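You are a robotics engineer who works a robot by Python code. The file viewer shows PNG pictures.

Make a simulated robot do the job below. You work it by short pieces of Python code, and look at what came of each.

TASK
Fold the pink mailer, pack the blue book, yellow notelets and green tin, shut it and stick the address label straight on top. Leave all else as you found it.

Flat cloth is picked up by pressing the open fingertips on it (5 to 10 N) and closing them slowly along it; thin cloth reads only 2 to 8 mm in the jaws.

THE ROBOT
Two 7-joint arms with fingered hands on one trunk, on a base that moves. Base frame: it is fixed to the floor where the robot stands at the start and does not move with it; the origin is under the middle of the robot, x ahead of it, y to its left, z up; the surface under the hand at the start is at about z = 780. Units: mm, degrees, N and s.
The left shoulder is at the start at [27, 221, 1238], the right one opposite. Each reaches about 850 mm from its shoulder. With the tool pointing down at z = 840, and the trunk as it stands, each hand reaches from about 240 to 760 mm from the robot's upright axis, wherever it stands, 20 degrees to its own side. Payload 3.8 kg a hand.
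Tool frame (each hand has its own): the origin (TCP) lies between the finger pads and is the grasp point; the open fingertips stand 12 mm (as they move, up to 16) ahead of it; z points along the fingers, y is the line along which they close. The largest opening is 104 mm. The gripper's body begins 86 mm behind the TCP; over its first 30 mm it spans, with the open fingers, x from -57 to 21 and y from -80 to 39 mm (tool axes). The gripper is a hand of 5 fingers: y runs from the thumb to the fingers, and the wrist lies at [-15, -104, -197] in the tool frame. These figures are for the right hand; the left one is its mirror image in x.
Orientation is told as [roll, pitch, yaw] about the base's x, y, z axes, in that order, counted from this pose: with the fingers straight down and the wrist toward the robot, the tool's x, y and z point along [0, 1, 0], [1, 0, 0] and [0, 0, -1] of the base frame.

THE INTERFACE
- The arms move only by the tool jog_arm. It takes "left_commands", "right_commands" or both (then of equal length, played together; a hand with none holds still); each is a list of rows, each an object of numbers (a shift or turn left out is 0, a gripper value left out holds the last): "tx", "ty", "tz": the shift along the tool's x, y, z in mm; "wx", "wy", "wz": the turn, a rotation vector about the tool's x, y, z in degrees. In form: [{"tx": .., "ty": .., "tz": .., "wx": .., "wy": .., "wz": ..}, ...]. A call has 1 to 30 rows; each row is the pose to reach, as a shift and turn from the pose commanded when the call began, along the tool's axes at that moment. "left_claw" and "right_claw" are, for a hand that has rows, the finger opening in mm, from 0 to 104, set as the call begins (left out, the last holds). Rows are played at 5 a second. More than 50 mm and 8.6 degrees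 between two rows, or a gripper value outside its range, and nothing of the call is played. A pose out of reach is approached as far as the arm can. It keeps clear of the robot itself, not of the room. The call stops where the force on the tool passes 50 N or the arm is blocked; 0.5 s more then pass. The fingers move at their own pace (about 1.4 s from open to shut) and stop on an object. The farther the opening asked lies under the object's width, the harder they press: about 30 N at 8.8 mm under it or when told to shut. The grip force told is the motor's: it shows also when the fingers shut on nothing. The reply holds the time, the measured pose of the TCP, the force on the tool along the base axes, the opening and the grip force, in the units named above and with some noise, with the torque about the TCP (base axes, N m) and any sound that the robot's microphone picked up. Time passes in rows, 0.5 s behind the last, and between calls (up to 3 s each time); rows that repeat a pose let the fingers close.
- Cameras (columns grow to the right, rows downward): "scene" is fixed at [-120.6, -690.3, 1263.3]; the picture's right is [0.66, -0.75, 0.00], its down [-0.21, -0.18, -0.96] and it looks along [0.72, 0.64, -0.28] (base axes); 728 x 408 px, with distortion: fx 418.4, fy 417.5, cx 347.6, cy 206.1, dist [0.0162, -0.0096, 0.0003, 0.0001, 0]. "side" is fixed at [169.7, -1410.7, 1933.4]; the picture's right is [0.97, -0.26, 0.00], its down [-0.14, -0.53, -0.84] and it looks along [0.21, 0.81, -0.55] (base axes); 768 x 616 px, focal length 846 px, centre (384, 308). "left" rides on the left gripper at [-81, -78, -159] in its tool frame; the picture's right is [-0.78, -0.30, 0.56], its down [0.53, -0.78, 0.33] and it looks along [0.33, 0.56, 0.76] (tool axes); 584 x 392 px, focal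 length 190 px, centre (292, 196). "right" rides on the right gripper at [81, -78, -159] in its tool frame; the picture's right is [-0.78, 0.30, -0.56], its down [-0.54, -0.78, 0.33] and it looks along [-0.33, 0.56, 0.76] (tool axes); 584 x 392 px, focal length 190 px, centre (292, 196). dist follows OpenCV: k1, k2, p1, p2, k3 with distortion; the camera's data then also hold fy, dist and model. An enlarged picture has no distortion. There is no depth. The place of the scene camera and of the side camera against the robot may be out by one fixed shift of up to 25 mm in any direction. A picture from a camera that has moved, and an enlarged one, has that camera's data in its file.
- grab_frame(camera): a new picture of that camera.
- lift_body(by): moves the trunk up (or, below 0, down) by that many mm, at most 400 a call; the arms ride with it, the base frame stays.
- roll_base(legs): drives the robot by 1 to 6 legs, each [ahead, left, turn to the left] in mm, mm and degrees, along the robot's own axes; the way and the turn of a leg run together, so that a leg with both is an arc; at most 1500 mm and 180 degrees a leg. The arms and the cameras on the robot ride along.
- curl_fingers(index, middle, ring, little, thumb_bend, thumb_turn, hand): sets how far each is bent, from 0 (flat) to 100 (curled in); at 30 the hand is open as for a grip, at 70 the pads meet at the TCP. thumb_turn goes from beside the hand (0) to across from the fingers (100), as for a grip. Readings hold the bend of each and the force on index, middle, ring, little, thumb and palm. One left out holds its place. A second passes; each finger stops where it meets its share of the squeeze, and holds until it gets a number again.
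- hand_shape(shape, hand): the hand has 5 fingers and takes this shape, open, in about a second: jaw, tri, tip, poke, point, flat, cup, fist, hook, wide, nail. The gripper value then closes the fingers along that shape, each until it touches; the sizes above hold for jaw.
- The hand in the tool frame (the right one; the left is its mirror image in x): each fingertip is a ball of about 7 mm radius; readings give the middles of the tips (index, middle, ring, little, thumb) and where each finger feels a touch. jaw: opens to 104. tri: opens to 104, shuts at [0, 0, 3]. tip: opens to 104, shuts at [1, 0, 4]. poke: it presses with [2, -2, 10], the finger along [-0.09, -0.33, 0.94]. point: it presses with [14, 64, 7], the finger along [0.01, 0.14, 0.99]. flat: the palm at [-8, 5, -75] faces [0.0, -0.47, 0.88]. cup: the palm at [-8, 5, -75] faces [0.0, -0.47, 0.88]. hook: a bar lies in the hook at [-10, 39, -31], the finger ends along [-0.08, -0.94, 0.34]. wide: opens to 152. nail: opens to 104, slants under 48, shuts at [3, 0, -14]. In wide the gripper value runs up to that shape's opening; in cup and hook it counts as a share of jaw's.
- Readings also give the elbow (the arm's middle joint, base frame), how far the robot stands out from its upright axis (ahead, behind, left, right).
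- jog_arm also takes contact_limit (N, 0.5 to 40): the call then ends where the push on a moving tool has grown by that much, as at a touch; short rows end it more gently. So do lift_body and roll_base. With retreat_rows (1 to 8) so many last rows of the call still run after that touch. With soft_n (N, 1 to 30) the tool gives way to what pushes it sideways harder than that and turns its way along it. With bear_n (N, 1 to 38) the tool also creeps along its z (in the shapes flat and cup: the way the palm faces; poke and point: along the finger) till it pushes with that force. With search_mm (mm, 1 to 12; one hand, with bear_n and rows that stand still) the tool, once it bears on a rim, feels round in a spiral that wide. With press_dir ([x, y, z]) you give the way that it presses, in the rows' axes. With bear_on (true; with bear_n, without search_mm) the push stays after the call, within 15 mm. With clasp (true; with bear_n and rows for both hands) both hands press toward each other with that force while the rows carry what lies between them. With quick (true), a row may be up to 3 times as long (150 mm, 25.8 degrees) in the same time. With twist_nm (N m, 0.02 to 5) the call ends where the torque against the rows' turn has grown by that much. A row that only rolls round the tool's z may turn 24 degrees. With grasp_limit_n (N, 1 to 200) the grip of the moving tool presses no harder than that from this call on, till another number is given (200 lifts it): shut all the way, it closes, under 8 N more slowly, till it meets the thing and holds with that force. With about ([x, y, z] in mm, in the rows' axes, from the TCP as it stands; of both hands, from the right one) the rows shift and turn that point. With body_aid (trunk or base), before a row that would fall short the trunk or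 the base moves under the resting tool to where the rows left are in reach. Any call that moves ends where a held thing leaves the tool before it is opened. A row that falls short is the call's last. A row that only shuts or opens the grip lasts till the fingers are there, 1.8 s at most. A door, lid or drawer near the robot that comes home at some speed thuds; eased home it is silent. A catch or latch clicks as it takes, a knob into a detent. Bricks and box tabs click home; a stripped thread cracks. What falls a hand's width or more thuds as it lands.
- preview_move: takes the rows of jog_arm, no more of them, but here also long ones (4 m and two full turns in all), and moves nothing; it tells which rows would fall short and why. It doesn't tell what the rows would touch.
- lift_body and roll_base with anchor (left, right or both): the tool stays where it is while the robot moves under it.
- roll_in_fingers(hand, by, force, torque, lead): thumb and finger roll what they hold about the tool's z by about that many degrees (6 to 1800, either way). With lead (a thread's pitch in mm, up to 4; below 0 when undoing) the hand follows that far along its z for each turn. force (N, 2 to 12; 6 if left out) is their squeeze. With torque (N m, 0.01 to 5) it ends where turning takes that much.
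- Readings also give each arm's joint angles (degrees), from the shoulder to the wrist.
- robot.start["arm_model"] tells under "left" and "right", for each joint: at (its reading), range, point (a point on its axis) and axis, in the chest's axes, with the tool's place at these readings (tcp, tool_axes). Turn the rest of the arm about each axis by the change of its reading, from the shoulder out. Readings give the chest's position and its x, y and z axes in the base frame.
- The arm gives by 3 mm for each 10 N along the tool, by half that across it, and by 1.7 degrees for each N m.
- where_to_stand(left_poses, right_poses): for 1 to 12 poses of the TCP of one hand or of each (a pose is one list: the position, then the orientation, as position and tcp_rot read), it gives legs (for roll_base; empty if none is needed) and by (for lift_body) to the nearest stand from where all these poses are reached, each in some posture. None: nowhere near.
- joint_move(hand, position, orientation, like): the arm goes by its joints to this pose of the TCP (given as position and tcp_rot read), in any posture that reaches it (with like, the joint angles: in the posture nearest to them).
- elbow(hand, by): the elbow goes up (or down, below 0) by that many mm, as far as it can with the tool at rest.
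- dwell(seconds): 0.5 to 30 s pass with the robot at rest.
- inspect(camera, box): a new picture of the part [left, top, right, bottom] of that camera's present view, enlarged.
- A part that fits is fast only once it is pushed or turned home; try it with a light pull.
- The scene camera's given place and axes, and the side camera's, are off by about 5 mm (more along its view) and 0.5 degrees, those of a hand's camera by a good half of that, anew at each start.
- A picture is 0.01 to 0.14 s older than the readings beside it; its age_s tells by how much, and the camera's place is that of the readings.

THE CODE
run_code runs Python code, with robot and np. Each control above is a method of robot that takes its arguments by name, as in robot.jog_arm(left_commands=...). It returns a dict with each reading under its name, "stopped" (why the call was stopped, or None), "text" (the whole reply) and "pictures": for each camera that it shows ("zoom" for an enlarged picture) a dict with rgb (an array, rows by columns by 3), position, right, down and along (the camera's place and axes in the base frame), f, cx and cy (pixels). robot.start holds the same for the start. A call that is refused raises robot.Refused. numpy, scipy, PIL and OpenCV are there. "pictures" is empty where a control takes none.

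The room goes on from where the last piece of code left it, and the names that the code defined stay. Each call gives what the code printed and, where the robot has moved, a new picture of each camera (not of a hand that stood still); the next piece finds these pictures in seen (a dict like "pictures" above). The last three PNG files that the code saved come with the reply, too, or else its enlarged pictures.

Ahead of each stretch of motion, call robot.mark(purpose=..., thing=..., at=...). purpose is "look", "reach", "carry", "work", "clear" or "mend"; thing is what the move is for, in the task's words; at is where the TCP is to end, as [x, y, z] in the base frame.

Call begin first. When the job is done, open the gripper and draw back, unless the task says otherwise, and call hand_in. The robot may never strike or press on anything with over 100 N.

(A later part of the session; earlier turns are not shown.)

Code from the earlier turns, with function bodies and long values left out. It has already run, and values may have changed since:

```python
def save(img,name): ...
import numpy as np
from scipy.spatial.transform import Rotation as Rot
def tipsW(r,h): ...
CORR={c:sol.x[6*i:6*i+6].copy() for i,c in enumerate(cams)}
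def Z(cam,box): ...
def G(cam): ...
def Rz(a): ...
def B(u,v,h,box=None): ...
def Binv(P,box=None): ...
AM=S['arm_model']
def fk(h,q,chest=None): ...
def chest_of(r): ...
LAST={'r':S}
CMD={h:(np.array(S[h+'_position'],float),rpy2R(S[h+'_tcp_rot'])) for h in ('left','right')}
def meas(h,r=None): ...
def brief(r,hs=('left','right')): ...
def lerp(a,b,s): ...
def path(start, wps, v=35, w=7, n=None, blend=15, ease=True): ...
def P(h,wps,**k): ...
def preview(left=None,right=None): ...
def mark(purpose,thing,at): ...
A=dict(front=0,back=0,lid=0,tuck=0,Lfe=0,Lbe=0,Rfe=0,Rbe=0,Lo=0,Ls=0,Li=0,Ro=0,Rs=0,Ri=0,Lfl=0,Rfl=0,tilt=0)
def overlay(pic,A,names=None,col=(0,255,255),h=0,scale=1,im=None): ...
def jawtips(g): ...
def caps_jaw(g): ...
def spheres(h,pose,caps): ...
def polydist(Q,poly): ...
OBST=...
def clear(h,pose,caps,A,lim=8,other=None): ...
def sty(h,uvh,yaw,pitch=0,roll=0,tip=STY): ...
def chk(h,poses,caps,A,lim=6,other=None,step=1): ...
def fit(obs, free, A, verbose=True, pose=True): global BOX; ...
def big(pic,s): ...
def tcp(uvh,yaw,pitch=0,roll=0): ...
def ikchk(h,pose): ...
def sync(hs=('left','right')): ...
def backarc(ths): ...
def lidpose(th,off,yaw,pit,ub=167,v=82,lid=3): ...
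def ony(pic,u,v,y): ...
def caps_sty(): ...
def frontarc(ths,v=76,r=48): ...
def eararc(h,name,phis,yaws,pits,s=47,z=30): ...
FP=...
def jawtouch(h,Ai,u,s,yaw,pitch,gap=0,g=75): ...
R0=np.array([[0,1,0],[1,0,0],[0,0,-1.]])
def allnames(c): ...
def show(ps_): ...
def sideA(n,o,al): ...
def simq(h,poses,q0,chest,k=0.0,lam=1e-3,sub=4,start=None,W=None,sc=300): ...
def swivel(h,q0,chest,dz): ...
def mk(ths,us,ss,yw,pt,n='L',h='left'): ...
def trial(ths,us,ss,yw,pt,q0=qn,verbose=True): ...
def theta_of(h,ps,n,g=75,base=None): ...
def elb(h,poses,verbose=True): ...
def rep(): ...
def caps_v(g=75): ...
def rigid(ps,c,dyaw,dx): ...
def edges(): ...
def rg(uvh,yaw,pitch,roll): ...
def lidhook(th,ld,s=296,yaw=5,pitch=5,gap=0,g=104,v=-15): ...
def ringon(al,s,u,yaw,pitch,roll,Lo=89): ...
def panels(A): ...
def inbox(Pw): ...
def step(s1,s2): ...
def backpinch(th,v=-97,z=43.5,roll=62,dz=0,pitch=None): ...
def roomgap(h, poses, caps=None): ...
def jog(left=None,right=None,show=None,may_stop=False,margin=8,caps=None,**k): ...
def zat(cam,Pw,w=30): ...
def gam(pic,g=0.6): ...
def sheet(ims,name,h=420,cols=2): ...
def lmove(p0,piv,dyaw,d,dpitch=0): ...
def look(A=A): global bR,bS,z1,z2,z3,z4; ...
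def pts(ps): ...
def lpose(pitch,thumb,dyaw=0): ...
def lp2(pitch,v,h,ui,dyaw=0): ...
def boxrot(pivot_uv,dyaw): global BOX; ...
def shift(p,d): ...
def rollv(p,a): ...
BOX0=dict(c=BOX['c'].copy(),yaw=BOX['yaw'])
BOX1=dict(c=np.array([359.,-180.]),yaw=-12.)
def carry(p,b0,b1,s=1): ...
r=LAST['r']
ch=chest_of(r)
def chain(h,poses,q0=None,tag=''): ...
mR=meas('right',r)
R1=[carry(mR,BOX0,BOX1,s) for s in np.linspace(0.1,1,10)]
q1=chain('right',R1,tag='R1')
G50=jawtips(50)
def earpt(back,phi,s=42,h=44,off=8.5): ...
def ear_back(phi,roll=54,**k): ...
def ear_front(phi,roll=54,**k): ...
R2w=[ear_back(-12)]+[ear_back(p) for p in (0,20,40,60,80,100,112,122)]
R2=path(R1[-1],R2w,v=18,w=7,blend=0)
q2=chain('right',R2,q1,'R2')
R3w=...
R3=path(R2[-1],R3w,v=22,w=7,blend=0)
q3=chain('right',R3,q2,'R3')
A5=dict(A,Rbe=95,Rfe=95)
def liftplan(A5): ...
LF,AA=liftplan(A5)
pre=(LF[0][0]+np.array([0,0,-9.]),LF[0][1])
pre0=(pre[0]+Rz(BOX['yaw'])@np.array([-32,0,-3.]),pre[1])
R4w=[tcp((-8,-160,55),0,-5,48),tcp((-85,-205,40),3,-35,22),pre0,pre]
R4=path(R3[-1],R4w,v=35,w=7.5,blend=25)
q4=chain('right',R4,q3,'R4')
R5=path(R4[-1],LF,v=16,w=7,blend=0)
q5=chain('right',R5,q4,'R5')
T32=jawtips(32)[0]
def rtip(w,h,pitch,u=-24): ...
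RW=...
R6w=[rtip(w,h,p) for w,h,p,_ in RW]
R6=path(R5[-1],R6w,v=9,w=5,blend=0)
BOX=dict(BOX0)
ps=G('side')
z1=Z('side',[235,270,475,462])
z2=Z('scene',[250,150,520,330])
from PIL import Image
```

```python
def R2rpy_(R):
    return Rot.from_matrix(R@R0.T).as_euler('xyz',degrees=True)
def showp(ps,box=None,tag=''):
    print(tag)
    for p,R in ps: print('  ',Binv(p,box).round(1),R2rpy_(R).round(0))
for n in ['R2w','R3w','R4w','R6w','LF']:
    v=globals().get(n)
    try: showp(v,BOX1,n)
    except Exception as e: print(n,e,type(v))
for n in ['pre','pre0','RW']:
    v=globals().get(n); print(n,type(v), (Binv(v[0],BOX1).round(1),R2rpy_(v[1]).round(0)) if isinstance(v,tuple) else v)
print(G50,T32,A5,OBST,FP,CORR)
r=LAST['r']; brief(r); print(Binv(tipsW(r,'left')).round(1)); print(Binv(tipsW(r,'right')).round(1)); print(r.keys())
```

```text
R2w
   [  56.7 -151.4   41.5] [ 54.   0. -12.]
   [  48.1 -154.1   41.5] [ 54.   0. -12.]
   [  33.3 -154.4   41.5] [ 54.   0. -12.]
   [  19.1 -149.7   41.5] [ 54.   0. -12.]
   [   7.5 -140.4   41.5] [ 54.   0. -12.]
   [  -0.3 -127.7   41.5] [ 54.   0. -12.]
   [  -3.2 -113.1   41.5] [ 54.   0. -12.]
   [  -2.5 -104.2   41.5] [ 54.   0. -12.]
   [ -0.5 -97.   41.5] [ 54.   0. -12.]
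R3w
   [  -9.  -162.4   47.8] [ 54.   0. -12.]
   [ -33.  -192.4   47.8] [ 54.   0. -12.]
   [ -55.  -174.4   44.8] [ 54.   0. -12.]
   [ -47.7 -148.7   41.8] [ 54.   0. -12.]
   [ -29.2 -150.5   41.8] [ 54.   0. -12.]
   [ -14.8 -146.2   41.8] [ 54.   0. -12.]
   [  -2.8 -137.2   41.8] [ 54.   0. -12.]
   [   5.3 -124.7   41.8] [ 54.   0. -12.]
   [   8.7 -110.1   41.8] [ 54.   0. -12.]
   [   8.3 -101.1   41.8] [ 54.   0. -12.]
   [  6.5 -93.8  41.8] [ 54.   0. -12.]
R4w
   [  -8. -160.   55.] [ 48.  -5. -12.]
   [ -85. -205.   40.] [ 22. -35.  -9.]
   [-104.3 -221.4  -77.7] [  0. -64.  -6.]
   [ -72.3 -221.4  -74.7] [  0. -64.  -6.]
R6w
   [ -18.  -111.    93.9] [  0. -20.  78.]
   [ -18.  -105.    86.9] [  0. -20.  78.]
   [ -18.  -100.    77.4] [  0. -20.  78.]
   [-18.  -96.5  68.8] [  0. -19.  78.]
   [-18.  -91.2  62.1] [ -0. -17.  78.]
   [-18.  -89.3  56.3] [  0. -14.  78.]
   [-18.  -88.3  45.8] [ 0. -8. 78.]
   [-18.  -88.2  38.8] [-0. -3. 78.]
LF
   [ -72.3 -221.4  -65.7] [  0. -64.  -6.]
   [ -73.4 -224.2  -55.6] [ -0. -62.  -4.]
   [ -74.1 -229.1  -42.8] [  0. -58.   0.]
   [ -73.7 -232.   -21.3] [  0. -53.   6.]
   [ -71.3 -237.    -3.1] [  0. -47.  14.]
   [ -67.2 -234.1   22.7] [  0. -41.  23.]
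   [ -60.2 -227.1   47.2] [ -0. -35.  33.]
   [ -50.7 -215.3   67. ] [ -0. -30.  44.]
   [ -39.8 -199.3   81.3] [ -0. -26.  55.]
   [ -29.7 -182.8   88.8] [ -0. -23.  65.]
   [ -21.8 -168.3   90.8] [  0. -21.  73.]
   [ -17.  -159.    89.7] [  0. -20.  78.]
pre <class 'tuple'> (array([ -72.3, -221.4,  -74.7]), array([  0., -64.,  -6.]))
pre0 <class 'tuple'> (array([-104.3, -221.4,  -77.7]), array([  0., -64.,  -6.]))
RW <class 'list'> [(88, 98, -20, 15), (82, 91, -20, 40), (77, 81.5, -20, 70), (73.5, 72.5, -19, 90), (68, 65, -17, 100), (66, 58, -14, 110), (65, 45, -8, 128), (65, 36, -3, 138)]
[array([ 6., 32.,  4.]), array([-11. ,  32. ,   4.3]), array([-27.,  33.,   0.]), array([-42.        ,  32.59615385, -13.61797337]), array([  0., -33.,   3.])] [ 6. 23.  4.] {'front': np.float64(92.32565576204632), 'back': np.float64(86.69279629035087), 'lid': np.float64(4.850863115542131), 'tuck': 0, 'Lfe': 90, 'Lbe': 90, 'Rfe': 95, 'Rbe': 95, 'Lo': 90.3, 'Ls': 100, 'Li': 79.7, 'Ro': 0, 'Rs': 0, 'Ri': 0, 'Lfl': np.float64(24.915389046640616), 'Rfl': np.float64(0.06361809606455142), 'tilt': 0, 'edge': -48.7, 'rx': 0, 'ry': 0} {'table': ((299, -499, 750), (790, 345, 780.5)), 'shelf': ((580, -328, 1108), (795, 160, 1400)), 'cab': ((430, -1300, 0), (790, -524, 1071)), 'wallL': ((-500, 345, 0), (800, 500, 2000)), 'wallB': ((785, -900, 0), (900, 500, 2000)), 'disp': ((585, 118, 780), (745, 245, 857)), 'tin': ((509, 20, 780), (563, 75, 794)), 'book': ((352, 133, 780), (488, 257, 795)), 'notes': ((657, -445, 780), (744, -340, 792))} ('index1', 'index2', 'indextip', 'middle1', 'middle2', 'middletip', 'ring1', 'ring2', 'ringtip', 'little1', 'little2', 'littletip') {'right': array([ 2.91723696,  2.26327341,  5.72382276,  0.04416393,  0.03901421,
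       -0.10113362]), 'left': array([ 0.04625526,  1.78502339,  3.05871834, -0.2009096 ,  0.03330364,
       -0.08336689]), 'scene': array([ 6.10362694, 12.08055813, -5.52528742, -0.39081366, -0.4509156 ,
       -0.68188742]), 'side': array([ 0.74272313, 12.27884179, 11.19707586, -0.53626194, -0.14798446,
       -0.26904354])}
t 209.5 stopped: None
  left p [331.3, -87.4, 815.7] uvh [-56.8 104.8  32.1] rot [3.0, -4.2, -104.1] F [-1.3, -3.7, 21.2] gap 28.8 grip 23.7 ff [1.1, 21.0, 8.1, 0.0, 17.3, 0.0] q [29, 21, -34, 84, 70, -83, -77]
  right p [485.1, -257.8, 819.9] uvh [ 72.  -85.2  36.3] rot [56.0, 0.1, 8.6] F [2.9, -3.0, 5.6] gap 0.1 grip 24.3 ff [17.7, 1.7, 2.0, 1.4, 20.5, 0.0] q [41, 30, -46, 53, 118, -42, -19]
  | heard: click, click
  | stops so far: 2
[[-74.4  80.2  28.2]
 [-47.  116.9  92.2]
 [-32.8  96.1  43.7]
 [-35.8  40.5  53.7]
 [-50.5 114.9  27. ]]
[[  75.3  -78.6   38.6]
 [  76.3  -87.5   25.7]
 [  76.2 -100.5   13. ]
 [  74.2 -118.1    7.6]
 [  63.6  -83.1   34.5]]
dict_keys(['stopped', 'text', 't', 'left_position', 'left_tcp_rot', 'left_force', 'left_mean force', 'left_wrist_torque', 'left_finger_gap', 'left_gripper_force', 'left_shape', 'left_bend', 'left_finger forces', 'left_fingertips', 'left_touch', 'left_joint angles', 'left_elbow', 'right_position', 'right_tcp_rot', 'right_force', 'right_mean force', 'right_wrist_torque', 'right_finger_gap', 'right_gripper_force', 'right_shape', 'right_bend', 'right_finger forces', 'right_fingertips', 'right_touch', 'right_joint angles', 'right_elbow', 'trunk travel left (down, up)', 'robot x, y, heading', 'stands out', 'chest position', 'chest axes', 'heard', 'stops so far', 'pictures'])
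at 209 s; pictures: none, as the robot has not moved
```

```python
print(AM['left']['range'])
ch=chest_of(LAST['r'])
BOX=dict(BOX1)
AE=dict(A,Rfe=95,Rbe=95)
for g,v,u,yw in [(44,50,0,-85),(52,48,0,-85),(52,48,5,-90),(44,52,-5,-85)]:
    L=tcp((u,v,11.3),yw)
    print('---',g,v,u,yw,clear('left',L,caps_jaw(g),AE,lim=12))
    for nm,ps,gg in (('R2',R2w,50),('R3',R3w,50),('R6',R6w,32),('R6c',[shift(R6w[-1],(0,-12,-3))],0)):
        m=[]
        for p in ps:
            c=clear('right',p,caps_jaw(gg),AE,lim=-99,other=('left',L,caps_jaw(g)))
            m+= [(v_,k) for k,v_ in c.items() if 'OTHER' in k[1]]
        print('   ',nm,min(m) if m else '>30')
BOX=dict(BOX0)
L0=tcp((0,48,11.3),-85)
q=chain('left',path(CMD['left'],[L0]),tag='L0')
q=chain('left',[carry(L0,BOX0,BOX1,s) for s in np.linspace(0,1,6)],q,tag='L1')
print(LAST['r']['left_elbow'],LAST['r']['left_bend'],LAST['r']['left_fingertips'],LAST['r']['left_touch'])
```

```text
[[-66.0, 170.0], [-23.0, 147.0], [-147.0, 147.0], [2.0, 144.0], [-164.0, 164.0], [-115.0, 115.0], [-172.0, 172.0]]
--- 44 50 0 -85 {('middletip', 'base'): 0.0, ('thumbtip', 'base'): -0.0, ('indextip', 'base'): 0.3, ('wrist', 'Lfl'): 0.8, ('thumbtip', 'table'): 3.1, ('middletip', 'table'): 3.1, ('indextip', 'table'): 3.4, ('ringtip', 'base'): 4.3, ('wmotor', 'Lfl'): 4.7, ('thumb1', 'Li'): 7.1, ('thumb0', 'Li'): 7.3, ('ringtip', 'table'): 7.4, ('thumb0', 'Ls'): 7.5, ('thumb1', 'Ls'): 8.3, ('middle2', 'base'): 9.3, ('index2', 'base'): 9.9, ('thumb1', 'Lfe'): 11.0, ('thumb0', 'Lo'): 11.3, ('thumbtip', 'Li'): 11.9}
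    R2 >30
    R3 >30
    R6 >30
    R6c >30
--- 52 48 0 -85 {('middletip', 'base'): 0.0, ('thumbtip', 'base'): -0.0, ('indextip', 'base'): 0.3, ('wrist', 'Lfl'): 1.5, ('thumbtip', 'table'): 3.1, ('middletip', 'table'): 3.1, ('indextip', 'table'): 3.4, ('wmotor', 'Lfl'): 3.5, ('ringtip', 'base'): 4.3, ('thumb1', 'Li'): 6.7, ('ringtip', 'table'): 7.4, ('thumb0', 'Li'): 8.2, ('thumb0', 'Ls'): 8.5, ('thumb1', 'Ls'): 9.1, ('middle2', 'base'): 9.6, ('thumbtip', 'Li'): 9.9, ('index2', 'base'): 10.1, ('thumb1', 'Lfe'): 10.4}
    R2 >30
    R3 >30
    R6 >30
    R6c >30
--- 52 48 5 -90 {('wrist', 'Lfl'): -9.3, ('middletip', 'base'): 0.0, ('thumbtip', 'base'): -0.0, ('indextip', 'base'): 0.3, ('wmotor', 'Lfl'): 1.1, ('thumbtip', 'table'): 3.1, ('middletip', 'table'): 3.1, ('indextip', 'table'): 3.4, ('ringtip', 'base'): 4.3, ('thumb1', 'Li'): 6.4, ('ringtip', 'table'): 7.4, ('thumb0', 'Li'): 7.7, ('thumb0', 'Ls'): 8.0, ('palm', 'lid'): 8.2, ('thumb1', 'Ls'): 8.6, ('middle2', 'base'): 9.6, ('thumbtip', 'Li'): 9.8, ('index2', 'base'): 10.1, ('wrist', 'lid'): 10.4, ('thumb1', 'Lbe'): 10.4, ('little1', 'lid'): 10.8, ('thumb1', 'Lfe'): 11.0, ('thumb0', 'Lo'): 11.9, ('thumb1', 'Lo'): 12.0}
    R2 >30
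    R3 >30
    R6 >30
    R6c >30
--- 44 52 -5 -85 {('middletip', 'base'): 0.0, ('thumbtip', 'base'): -0.0, ('indextip', 'base'): 0.3, ('thumbtip', 'table'): 3.1, ('middletip', 'table'): 3.1, ('indextip', 'table'): 3.4, ('ringtip', 'base'): 4.3, ('wrist', 'Lfl'): 4.9, ('thumb1', 'Li'): 5.1, ('thumb0', 'Li'): 5.7, ('thumb0', 'Ls'): 5.8, ('wmotor', 'Lfl'): 6.2, ('thumb1', 'Ls'): 6.3, ('ringtip', 'table'): 7.4, ('thumb1', 'Lfe'): 8.9, ('middle2', 'base'): 9.3, ('thumb0', 'Lo'): 9.6, ('index2', 'base'): 9.9, ('thumbtip', 'Li'): 9.9, ('thumb1', 'Lo'): 10.5}
    R2 >30
    R3 >30
    R6 >30
    R6c >30
L0 6 elbow [ 68. 117. 995.] [ 92. 165. 999.] q [ 34.  11. -35.  73.  54. -69. -53.] margin [ 95.  34. 112.  61.  95.  34.  96.] err 0.0 maxstep 6.0
L1 6 elbow [ 92. 117. 999.] [ 103.  119. 1008.] q [ 37.  11. -38.  70.  62. -78. -71.] margin [100.  34. 109.  68. 102.  37. 101.] err 0.0 maxstep 4.0
[70.7, 170.5, 995.4] [51.0, 100.0, 75.0, 35.0, 68.0, 100.0] [[-7.4, 29.1, 5.7], [7.7, -10.4, -60.7], [26.1, -0.1, -10.3], [44.5, 53.2, -15.4], [1.8, -12.0, 4.3]] [[-2.0, 28.6, 6.3], [7.8, 1.5, -31.0], [22.7, -4.8, -8.7], None, [2.4, -8.6, 4.3]]
at 209 s; pictures: none, as the robot has not moved
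```

```python
BOX=dict(BOX1)
for g,v,u,yw in [(52,40,-18,-80),(52,36,-20,-78),(52,32,-18,-80),(56,36,-12,-75)]:
    L=tcp((u,v,11.3),yw)
    c=clear('left',L,caps_jaw(g),AE,lim=22)
    print('---',g,v,u,yw,{k:v_ for k,v_ in c.items() if k[1] not in('base','table')})
    for nm,ps,gg in (('R2',R2w,50),('R3',R3w,50),('R6',R6w,32),('R6c',[shift(R6w[-1],(0,-12,-3))],0)):
        m=[]
        for p in ps:
            N,Pt,Rr=spheres('right',p,caps_jaw(gg)); N2,P2,R2_=spheres('left',L,caps_jaw(g))
            D=np.linalg.norm(Pt[:,None]-P2[None],axis=-1)-Rr[:,None]-R2_[None]; i,j=np.unravel_index(D.argmin(),D.shape); m.append((round(D[i,j],1),str(N[i]),str(N2[j])))
        print('   ',nm,min(m))
BOX=dict(BOX0)
```

```text
--- 52 40 -18 -80 {('wmotor', 'Lfl'): 9.4, ('thumb1', 'Li'): 15.2, ('thumb0', 'Li'): 15.9, ('thumb0', 'Ls'): 16.4, ('thumb1', 'Ls'): 17.9, ('thumbtip', 'Li'): 18.3, ('thumb1', 'Lfe'): 19.0, ('thumb0', 'Lo'): 20.5, ('thumb1', 'Lo'): 20.8}
    R2 (np.float64(69.9), 'indextip', 'middle1')
    R3 (np.float64(69.5), 'thumbtip', 'index1')
    R6 (np.float64(25.3), 'middle1', 'middle1')
    R6c (np.float64(43.4), 'middle1', 'middle1')
--- 52 36 -20 -78 {('wmotor', 'Lfl'): 12.1, ('thumb0', 'front'): 19.5, ('thumb1', 'Li'): 19.5, ('thumb0', 'Li'): 19.9, ('thumb0', 'Ls'): 20.6}
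    R2 (np.float64(66.9), 'indextip', 'middle1')
    R3 (np.float64(65.6), 'thumbtip', 'index1')
    R6 (np.float64(22.4), 'middle1', 'middle1')
    R6c (np.float64(40.4), 'middle1', 'middle1')
--- 52 32 -18 -80 {('wmotor', 'Lfl'): 6.5}
    R2 (np.float64(62.5), 'indextip', 'middle1')
    R3 (np.float64(61.6), 'thumbtip', 'index1')
    R6 (np.float64(18.4), 'middle1', 'middle1')
    R6c (np.float64(36.1), 'middle1', 'middle1')
--- 56 36 -12 -75 {('wmotor', 'Lfl'): 11.9, ('thumb1', 'Li'): 18.8, ('thumb0', 'Li'): 20.2, ('little1', 'lid'): 20.7, ('little1', 'back'): 20.8, ('thumb0', 'Ls'): 20.8, ('thumbtip', 'Li'): 21.0, ('little2', 'lid'): 21.7, ('little2', 'back'): 21.8}
    R2 (np.float64(64.0), 'indextip', 'middle1')
    R3 (np.float64(62.9), 'indextip', 'middle1')
    R6 (np.float64(22.4), 'middle1', 'index1')
    R6c (np.float64(41.9), 'middle1', 'index1')
at 209 s; pictures: none, as the robot has not moved
```

```python
sync()
c0=CMD['left']; print(Binv(c0[0]).round(1))
LH=tcp((-16,42,11.3),-77)
up=shift(c0,(-2,0,56))
mid=tcp((-22,48,80),-84)
p1=P('left',[up,mid],v=30,w=7,blend=14)
p2=path(p1[-1],[shift(LH,(0,0,40)),shift(LH,(0,0,6))],v=22,w=5)
showp(p1); showp(p2)
chk('left',p1,caps_v(36),A,lim=8,other=('right',CMD['right'],caps_jaw(0)))
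print(); chk('left',p2,caps_jaw(48),A,lim=10,other=('right',CMD['right'],caps_jaw(0)))
print(roomgap('left',p1+p2)); chain('left',p1+p2)
```

```text
[-56.4 108.   21.5]

   [-56.8 108.   34.4] [   3.   -5. -104.]
   [-57.7 108.   60.1] [   3.   -5. -104.]
   [-53.3  99.7  77.4] [   2.   -4. -100.]
   [-45.6  86.9  78.4] [  1.  -3. -94.]
   [-37.9  74.1  78.9] [  1.  -2. -88.]
   [-30.1  61.4  79.4] [  0.  -1. -82.]
   [-24.7  52.5  79.8] [  0.  -0. -78.]
   [-22.  48.  80.] [  0.   0. -76.]

   [-20.4  46.4  72.2] [  0.   0. -74.]
   [-17.4  43.4  56.4] [  0.   0. -71.]
   [-16.1  42.1  39.8] [  0.   0. -69.]
   [-16.   42.   23.1] [  0.   0. -69.]
   [-16.   42.   17.3] [  0.   0. -69.]
0 {'indextip|front': -4.5, 'index2|front': -2.8, 'fist|Ls': -1.2, 'fist|Li': 0.1, 'fist|Lo': 0.5, 'fist|front': 2.0}
1 {'indextip|front': -2.6, 'index2|front': 1.6, 'indextip|Li': 7.7}
2 {'indextip|front': 6.3}
3 {'thumbtip|Ls': 2.8, 'thumbtip|Lo': 3.5, 'thumbtip|Li': 6.9}
4 {'thumbtip|Ls': 3.5, 'thumbtip|Li': 4.9, 'thumbtip|Lo': 5.1}

4 {'thumbtip|base': 6.0, 'middletip|base': 6.0, 'indextip|base': 6.3, 'thumbtip|table': 9.1, 'middletip|table': 9.1, 'indextip|table': 9.4}
{'cab': (317.6, 'indextip', 12), 'shelf': (145.0, 'wmotor', 2), 'wallL': (125.0, 'elbow', 1), 'wallB': (336.5, 'wmotor', 0), 'disp': (204.7, 'wmotor', 0), 'table': (89.4, 'palm', 12)}
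 13 elbow [ 68. 124. 987.] [  87.  175. 1002.] q [ 29.  12. -36.  81.  47. -67. -40.] margin [ 95.  35. 111.  54.  92.  29.  95.] err 0.0 maxstep 7.0
at 209 s; pictures: scene, side
```

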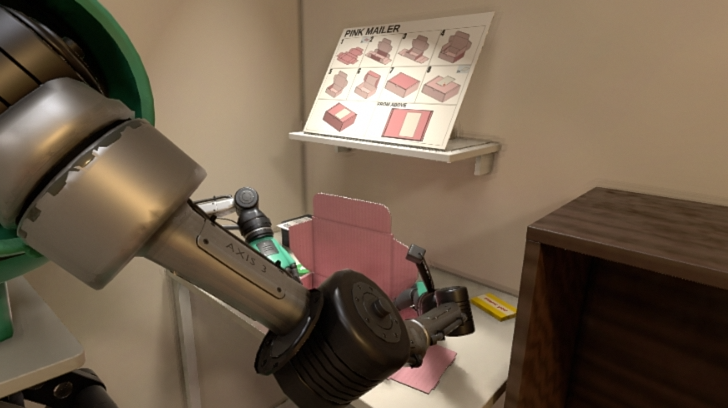

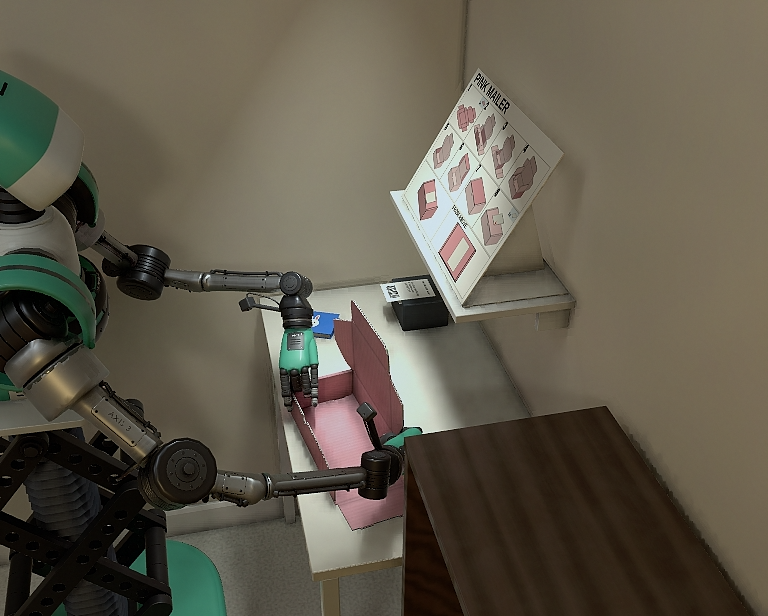

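```python
up=shift(c0,(-3,0,64)); mid=tcp((-22,48,85),-84)
p1=P('left',[up,mid],v=30,w=7,blend=14)
mark('clear','left side wall of the pink mailer',up[0])
r=robot.curl_fingers(thumb_bend=52,ring=55,hand='left'); LAST['r']=r; brief(r,('left',)); print(Binv(tipsW(r,'left')).round(1))
sync()
print(Binv(CMD['left'][0]).round(1))
p1=P('left',[up,mid],v=30,w=7,blend=14)
r=jog(left=p1,caps=caps_v(40)); brief(r)
```

```text
t 210.8 stopped: None
  left p [331.4, -88.4, 814.7] uvh [-56.8 103.8  31.1] rot [3.2, -5.1, -104.0] F [-1.1, -5.1, 18.5] gap 49.8 grip 10.0 ff [0.6, 19.6, 0.1, 0.1, 0.0, 0.0] q [29, 21, -33, 84, 71, -83, -78]
  | stops so far: 2
[[-75.8  76.8  27.1]
 [-46.7 112.7  91.1]
 [-42.8  69.8  39.3]
 [-35.6  39.9  53.6]
 [-40.6 132.7  25.1]]
[-56.4 108.4  22.1]
t 212.9 stopped: None
  left p [374.1, -141.2, 867.8] uvh [-21.8  45.6  84.2] rot [0.0, 0.0, -76.3] F [0.0, 0.5, 0.5] gap 48.0 grip 0.1 ff [0.1, 0.0, 0.0, 0.0, 0.0, 0.0] q [34, 14, -35, 89, 53, -78, -40]
  | left joints allow a turn about the tool's z of: [100.0, -110.0]
  | stops so far: 2
t 212.9 stopped: None
  left p [374.1, -141.2, 867.8] uvh [-21.8  45.6  84.2] rot [0.0, 0.0, -76.3] F [0.0, 0.5, 0.5] gap 48.0 grip 0.1 ff [0.1, 0.0, 0.0, 0.0, 0.0, 0.0] q [34, 14, -35, 89, 53, -78, -40]
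  right p [486.0, -254.6, 819.9] uvh [ 73.3 -82.1  36.3] rot [56.0, 0.3, 8.8] F [-0.3, -1.3, 6.1] gap 0.1 grip 24.2 ff [16.9, 1.4, 1.6, 1.1, 21.5, 0.1] q [41, 30, -46, 53, 118, -42, -19]
  | left joints allow a turn about the tool's z of: [100.0, -110.0]
  | stops so far: 2
at 213 s; pictures: scene, left, side
```

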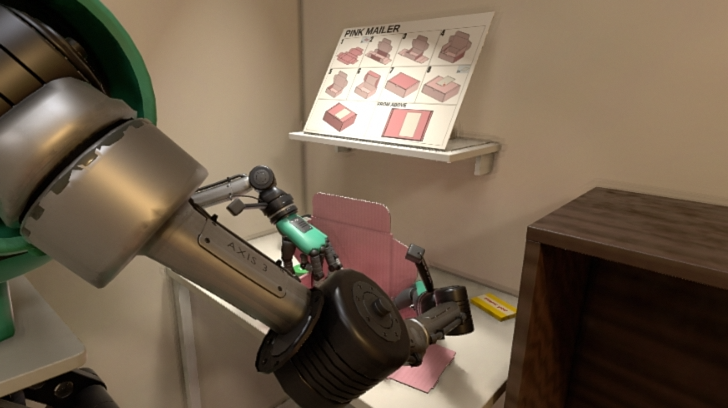

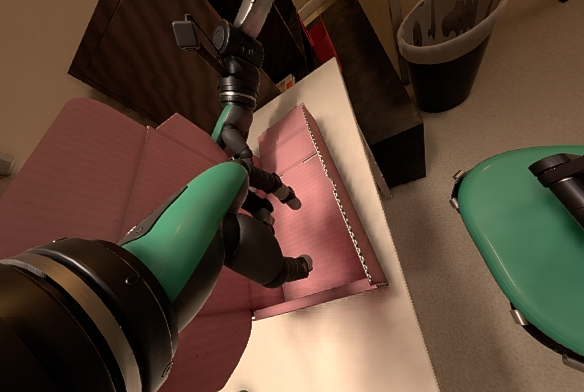

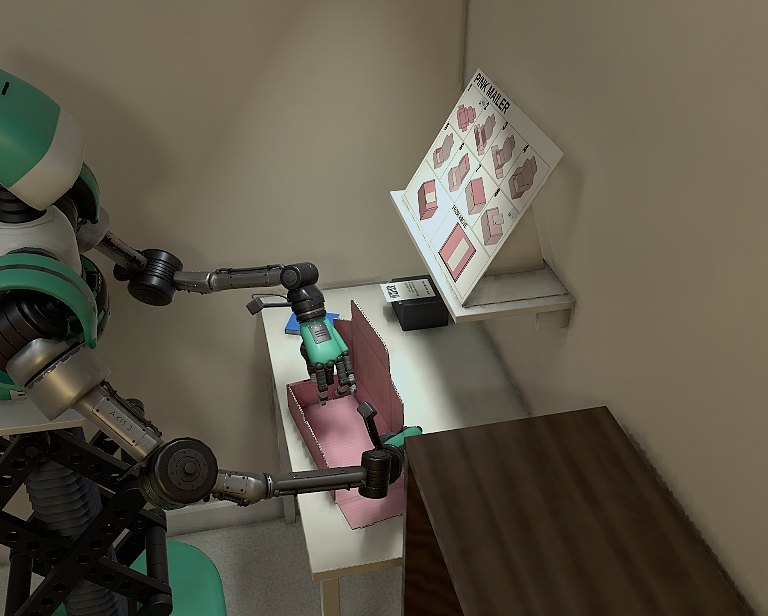

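```python
z1=Z('side',[265,290,425,450]); z2=Z('side',[275,410,415,535]); z3=Z('left',[230,210,410,340])
def ov(pic,name,Ax=None,names=None):
    im=overlay(pic,Ax or A,names); 
    Image.fromarray(np.asarray(im)).save(name)
Image.fromarray(z1['rgb']).save('z1.png'); Image.fromarray(z2['rgb']).save('z2.png'); Image.fromarray(z3['rgb']).save('z3.png')
```

```text
at 213 s; pictures: z1.png, z2.png, z3.png
```

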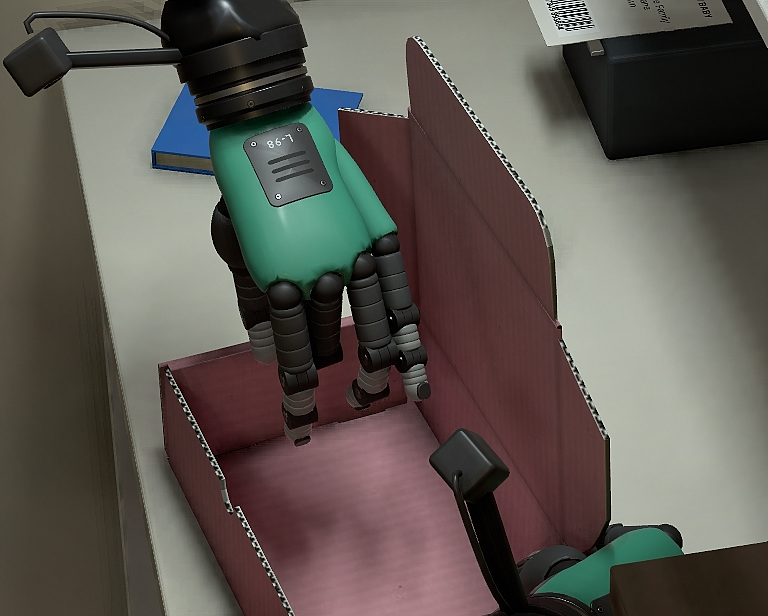

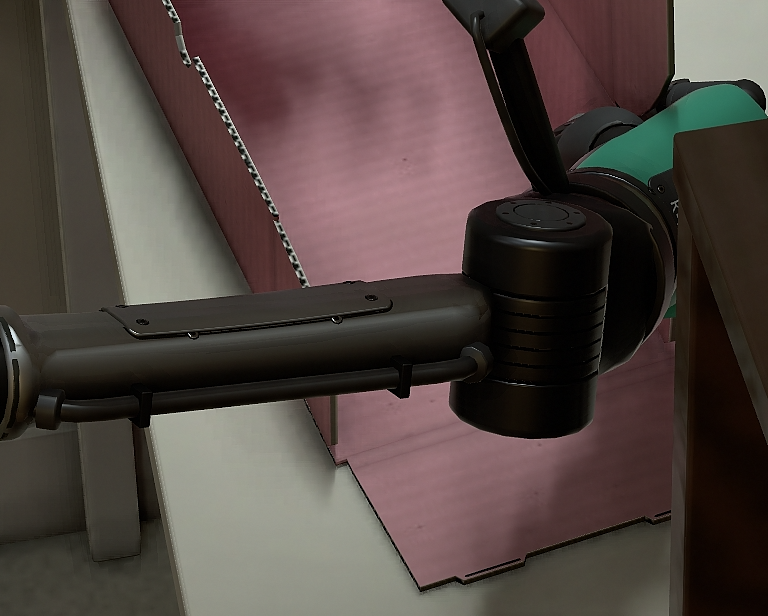

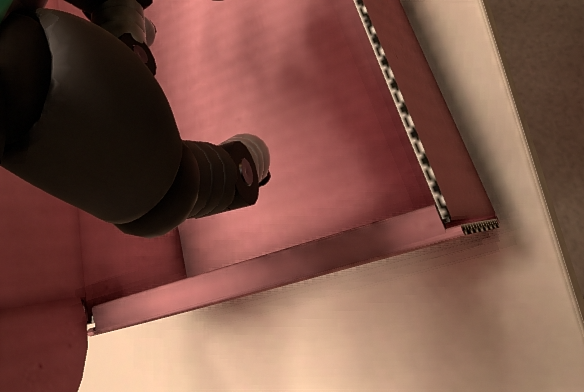

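```python
obs=[(z2,419,588,'Ri',-63.5,-238.8,0),(z2,336,463,'Ro',-70.5,-171.5,0),(z2,458,578,'Ri',-49,-238.8,0),(z2,527,557,'Ri',-24,-238.8,0),(z2,649,519,'Ri',24,-238.8,0),
     (z1,167,369,'front',-132.3,105.3,-1.5),(z1,341,110,'Lfl',241,150.5,-1.5),(z1,608,437,'Rfl',241,-150.5,-1.5),(z1,562,342,'Rfl',259.5,-96.5,-1.5),(z3,447,222,'front',-132.3,105.3,-1.5),(z1,408,116,'Lfl',259.5,96.5,-1.5)]
Asave=dict(A); Bsave=dict(BOX)
fit(obs,['front','back','lid','Lfl','Rfl'],A)
save(overlay(z1,A),'z1.png'); save(overlay(z2,A),'z2.png'); save(overlay(z3,A),'z3.png')
```

```text
c [ 401.5 -182.1] yaw 8.33 {'front': np.float64(93.0), 'back': np.float64(83.1), 'lid': np.float64(10.4), 'Lfl': np.float64(23.0), 'Rfl': np.float64(0.4)} err [0.7 0.3 0.4 1.  1.1 0.4 0.5 1.1 1.6 2.2 2.1]
at 213 s; pictures: z1.png, z2.png, z3.png
```

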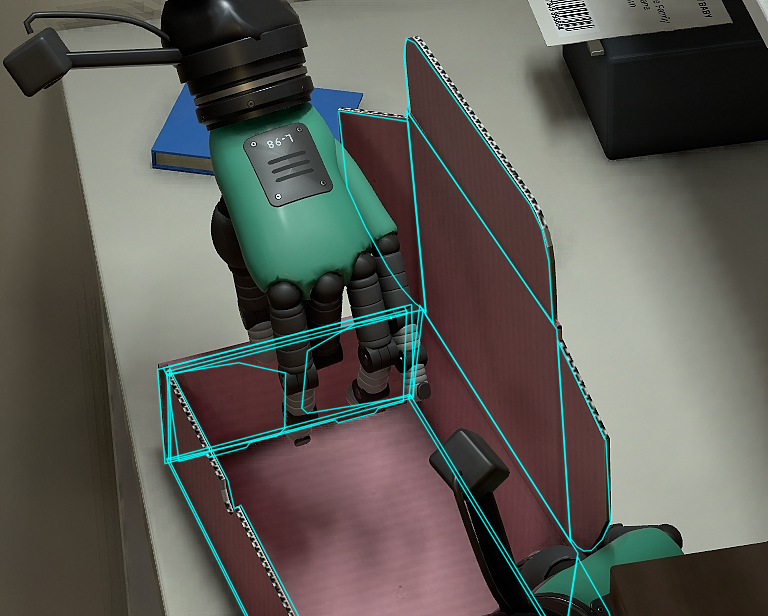

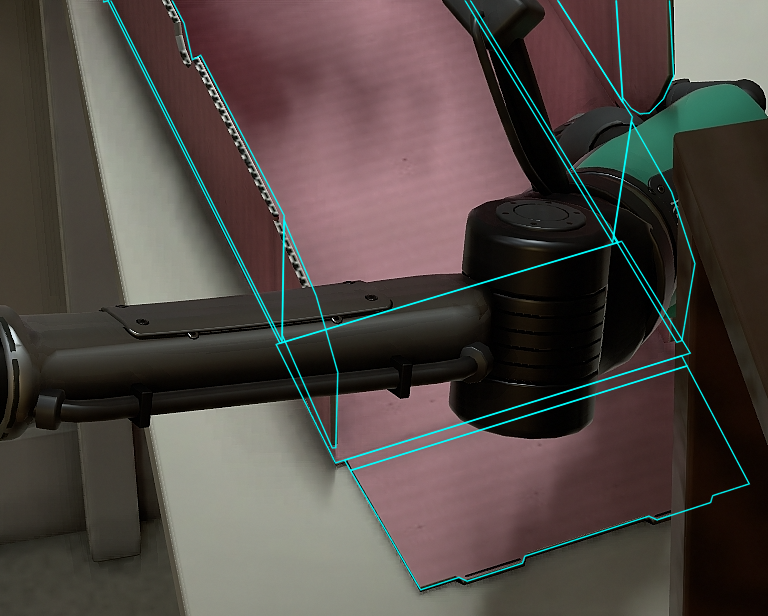

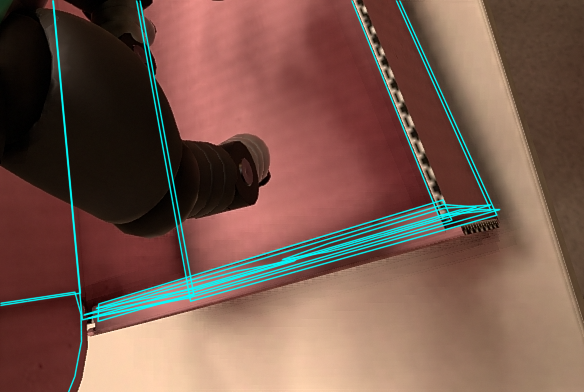

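```python
BOX0=dict(BOX); A['Lo']=88; A['Li']=82
sync()
LH=tcp((-16,42,9.5),-77)
p2=P('left',[shift(LH,(0,0,40)),LH],v=20,w=5)
cR=CMD['right']; print(Binv(cR[0]).round(1))
ss=[0.04,0.14,0.28,0.44,0.6,0.75,0.88,0.96,1.0]
Lm=[carry(LH,BOX0,BOX1,s) for s in ss]; Rm=[carry(cR,BOX0,BOX1,s) for s in ss]
chk('left',p2,caps_jaw(48),A,lim=8,other=('right',cR,caps_jaw(0)))
print(roomgap('right',Rm,caps_jaw(0))); chain('right',Rm); chain('left',p2+Lm)
mark('reach','floor of the pink mailer',LH[0])
r=jog(left=p2,left_claw=48); brief(r)
```

```text
[ 71.8 -83.2  33.8]
4 {'thumbtip|base': 4.0, 'middletip|base': 4.0, 'indextip|base': 4.3, 'thumbtip|table': 7.1, 'middletip|table': 7.1, 'indextip|table': 7.4}
5 {'middletip|base': -1.8, 'thumbtip|base': -1.8, 'indextip|base': -1.5, 'thumbtip|table': 1.3, 'middletip|table': 1.3, 'indextip|table': 1.6}
{'cab': (36.4, 'wmotor', 0), 'shelf': (191.9, 'cam', 0), 'wallL': (615.5, 'indextip', 0), 'wallB': (254.4, 'palm', 0), 'disp': (371.2, 'indextip', 0), 'table': (34.1, 'palm', 0)}
 9 elbow [  37. -588. 1033.] [ 100. -489. 1098.] q [ 45.  56. -82.  91. 112.   6.  19.] margin [ 95.  53.  65.  52.  47.  75. 151.] err 0.0 maxstep 14.0
 15 elbow [ 71. 125. 986.] [ 86. 136. 998.] q [ 32.  14. -38.  79.  59. -74. -60.] margin [ 95.  35. 109.  56. 105.  39. 112.] err 0.0 maxstep 3.0
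t 214.6 stopped: None
  left p [381.0, -144.5, 795.7] uvh [-14.8  40.1  12.1] rot [0.0, -0.1, -68.6] F [-1.0, -0.6, 6.3] gap 48.2 grip 0.0 ff [1.1, 0.4, 0.0, 0.1, 4.7, 0.1] q [29, 12, -37, 81, 47, -66, -40]
  | left joints allow a turn about the tool's z of: [70.0, -90.0]
  | stops so far: 2
t 214.6 stopped: None
  left p [381.0, -144.5, 795.7] uvh [-14.8  40.1  12.1] rot [0.0, -0.1, -68.6] F [-1.0, -0.6, 6.3] gap 48.2 grip 0.0 ff [1.1, 0.4, 0.0, 0.1, 4.7, 0.1] q [29, 12, -37, 81, 47, -66, -40]
  right p [485.8, -254.6, 819.9] uvh [ 72.9 -84.   36.3] rot [56.1, 0.2, 8.7] F [2.0, -1.6, 5.3] gap 0.1 grip 24.4 ff [17.4, 1.5, 1.9, 1.5, 20.9, 0.0] q [41, 30, -46, 53, 118, -42, -19]
  | left joints allow a turn about the tool's z of: [70.0, -90.0]
  | stops so far: 2
at 215 s; pictures: scene, left, side
```

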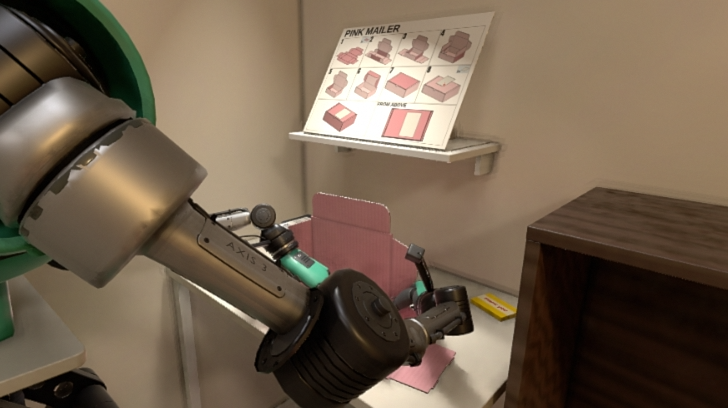

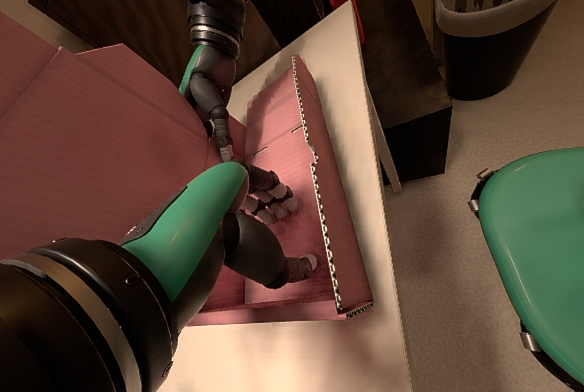

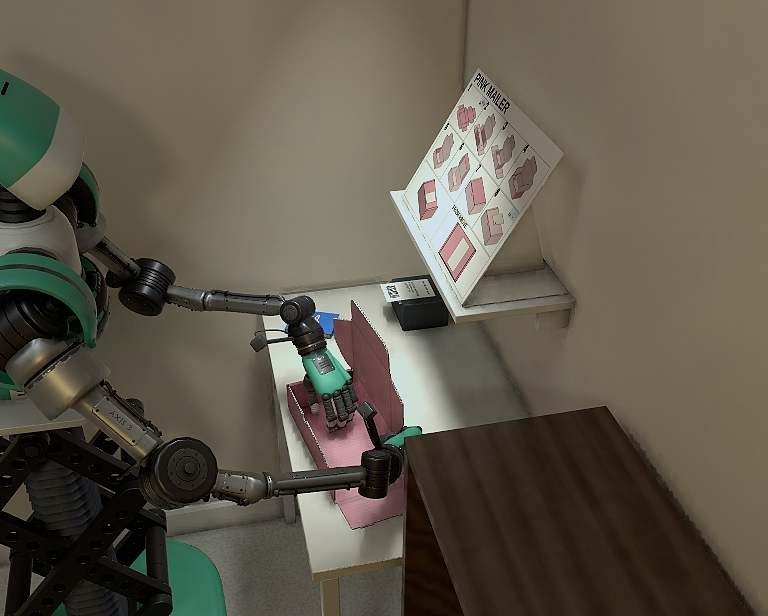

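```python
LHp=tcp((-16,42,9.3),-77,1.5)
Lm=[carry(lerp(LH,LHp,min(1,3*s)),BOX0,BOX1,s) for s in ss]
Lm+= [shift(Lm[-1],(0,0,-2.5)),shift(Lm[-1],(0,0,-4.5))]
Rm=[carry(cR,BOX0,BOX1,s) for s in ss]; Rm+=[Rm[-1],Rm[-1]]
pv=preview(left=Lm,right=Rm)
```

```text
preview: every row is in reach
left fingertips at the last pose, as now bent (base frame): [[347.0, -166.0, 783.0], [364.0, -166.0, 783.0], [381.0, -166.0, 787.0], [396.0, -168.0, 799.0], [352.0, -103.0, 786.0]]
right fingertips at the last pose, as now bent (base frame): [[416.0, -271.0, 820.0], [416.0, -280.0, 806.0], [412.0, -293.0, 794.0], [406.0, -310.0, 788.0], [405.0, -273.0, 815.0]]
at 215 s; pictures: scene, side
```

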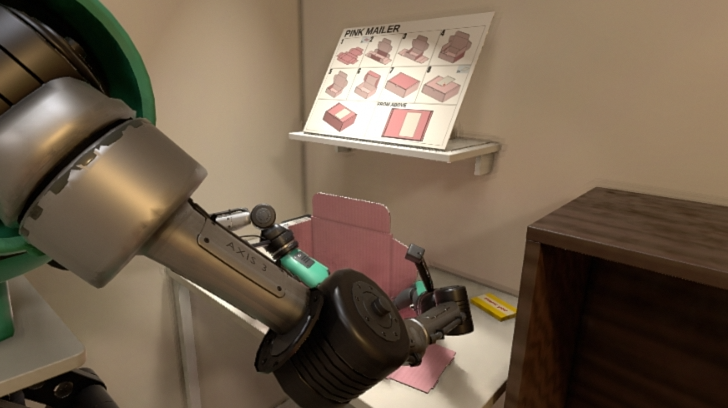

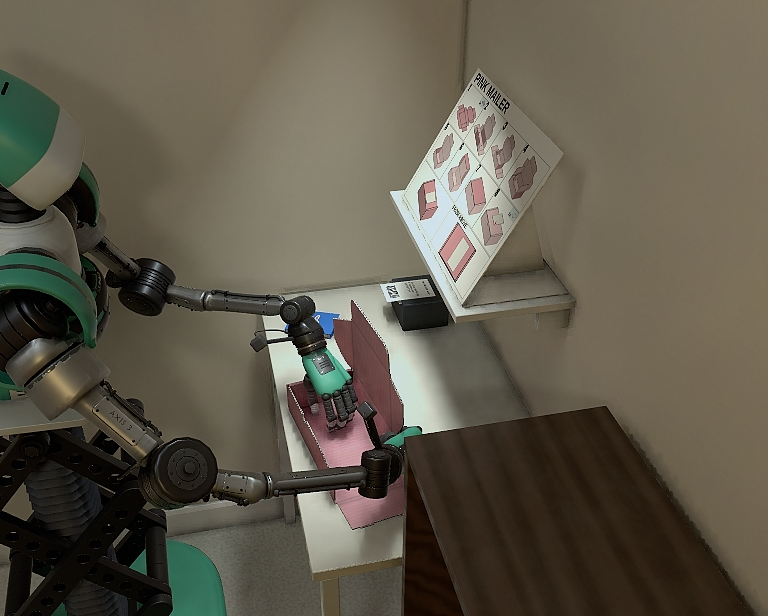

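```python
mark('carry','pink mailer',Rm[-1][0])
r=jog(left=Lm,right=Rm,caps=caps_jaw(48)); BOX=dict(BOX1); brief(r)
z1=Z('side',[250,290,410,450]); z2=Z('side',[235,410,395,555])
save(overlay(z1,A),'z1.png'); save(overlay(z2,A),'z2.png')
```

```text
t 217.2 stopped: None
  left p [352.3, -137.2, 794.8] uvh [-42.2  51.5  11.2] rot [0.2, 0.4, -88.9] F [-0.6, 0.7, 13.5] gap 47.8 grip 0.0 ff [5.5, 4.0, 0.1, 0.0, 4.3, 0.0] q [32, 14, -39, 79, 59, -74, -59]
  right p [414.6, -275.6, 819.6] uvh [ -0.6 -94.4  36. ] rot [55.8, -0.1, -11.6] F [5.8, 0.6, 6.0] gap 0.1 grip 24.6 ff [17.8, 1.8, 2.2, 1.7, 19.1, 0.0] q [44, 56, -81, 91, 112, 6, 18]
  | left joints allow a turn about the tool's z of: [70.0, -100.0]
  | right joints allow a turn about the tool's z of: [0.0, 0.0]
  | stops so far: 2
t 217.2 stopped: None
  left p [352.3, -137.2, 794.8] uvh [-15.5  40.5  11.2] rot [0.2, 0.4, -88.9] F [-0.6, 0.7, 13.5] gap 47.8 grip 0.0 ff [5.5, 4.0, 0.1, 0.0, 4.3, 0.0] q [32, 14, -39, 79, 59, -74, -59]
  right p [414.6, -275.6, 819.6] uvh [ 74.3 -82.   36. ] rot [55.8, -0.1, -11.6] F [5.8, 0.6, 6.0] gap 0.1 grip 24.6 ff [17.8, 1.8, 2.2, 1.7, 19.1, 0.0] q [44, 56, -81, 91, 112, 6, 18]
  | left joints allow a turn about the tool's z of: [70.0, -100.0]
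  | right joints allow a turn about the tool's z of: [0.0, 0.0]
  | stops so far: 2
at 217 s; pictures: scene, right, left, side, z1.png, z2.png
```

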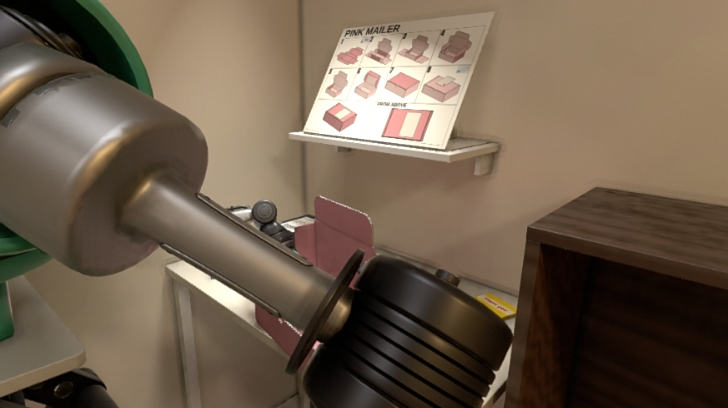

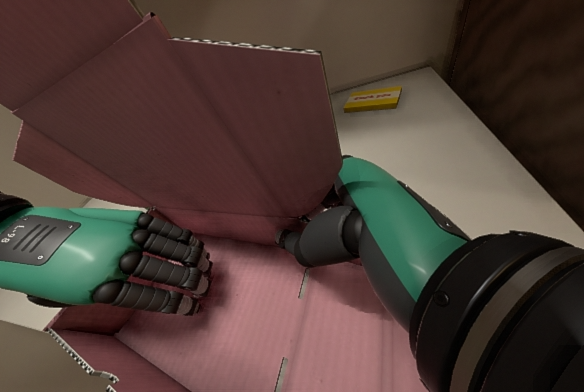

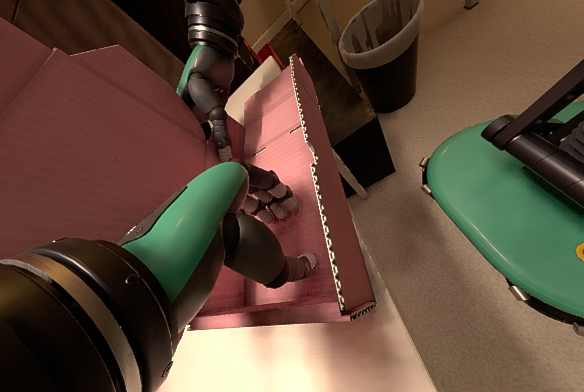

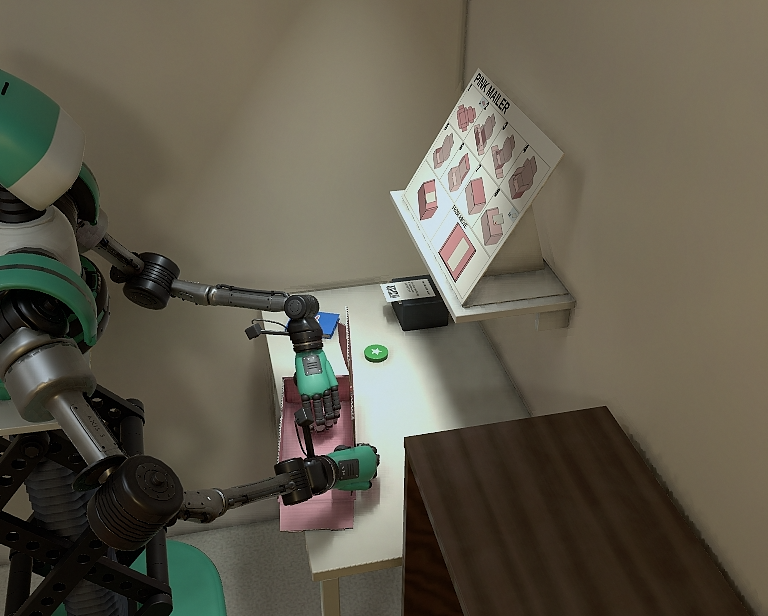

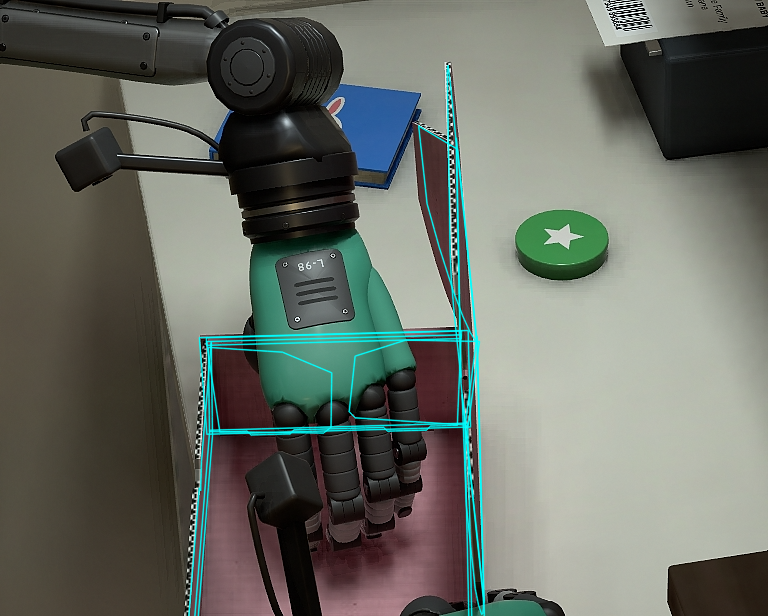

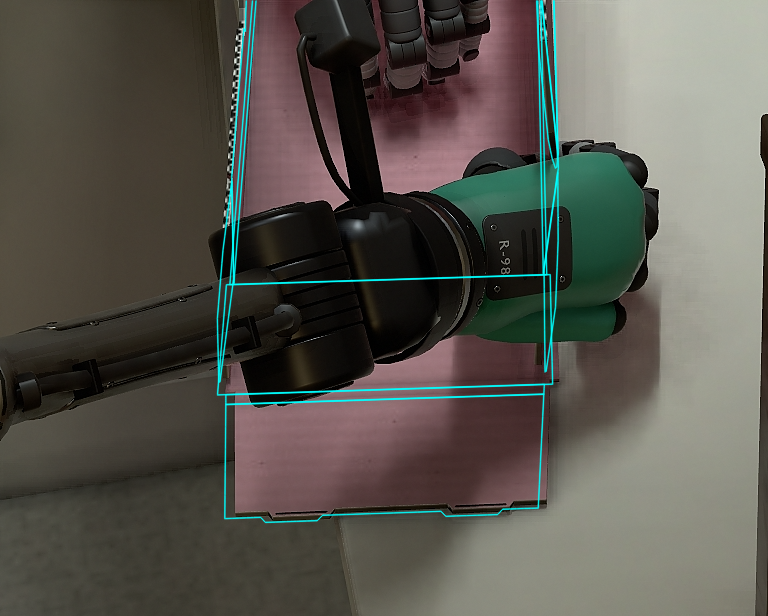

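```python
z1=Z('side',[268,360,368,440]); z2=Z('side',[265,460,365,540]); z3=Z('left',[220,30,400,160]); z4=Z('right',[230,150,410,392])
save(z1['rgb'],'z1.png'); save(z2['rgb'],'z2.png'); save(gam(z3,0.75)['rgb'],'z3.png')
```

```text
at 217 s; pictures: z1.png, z2.png, z3.png
```

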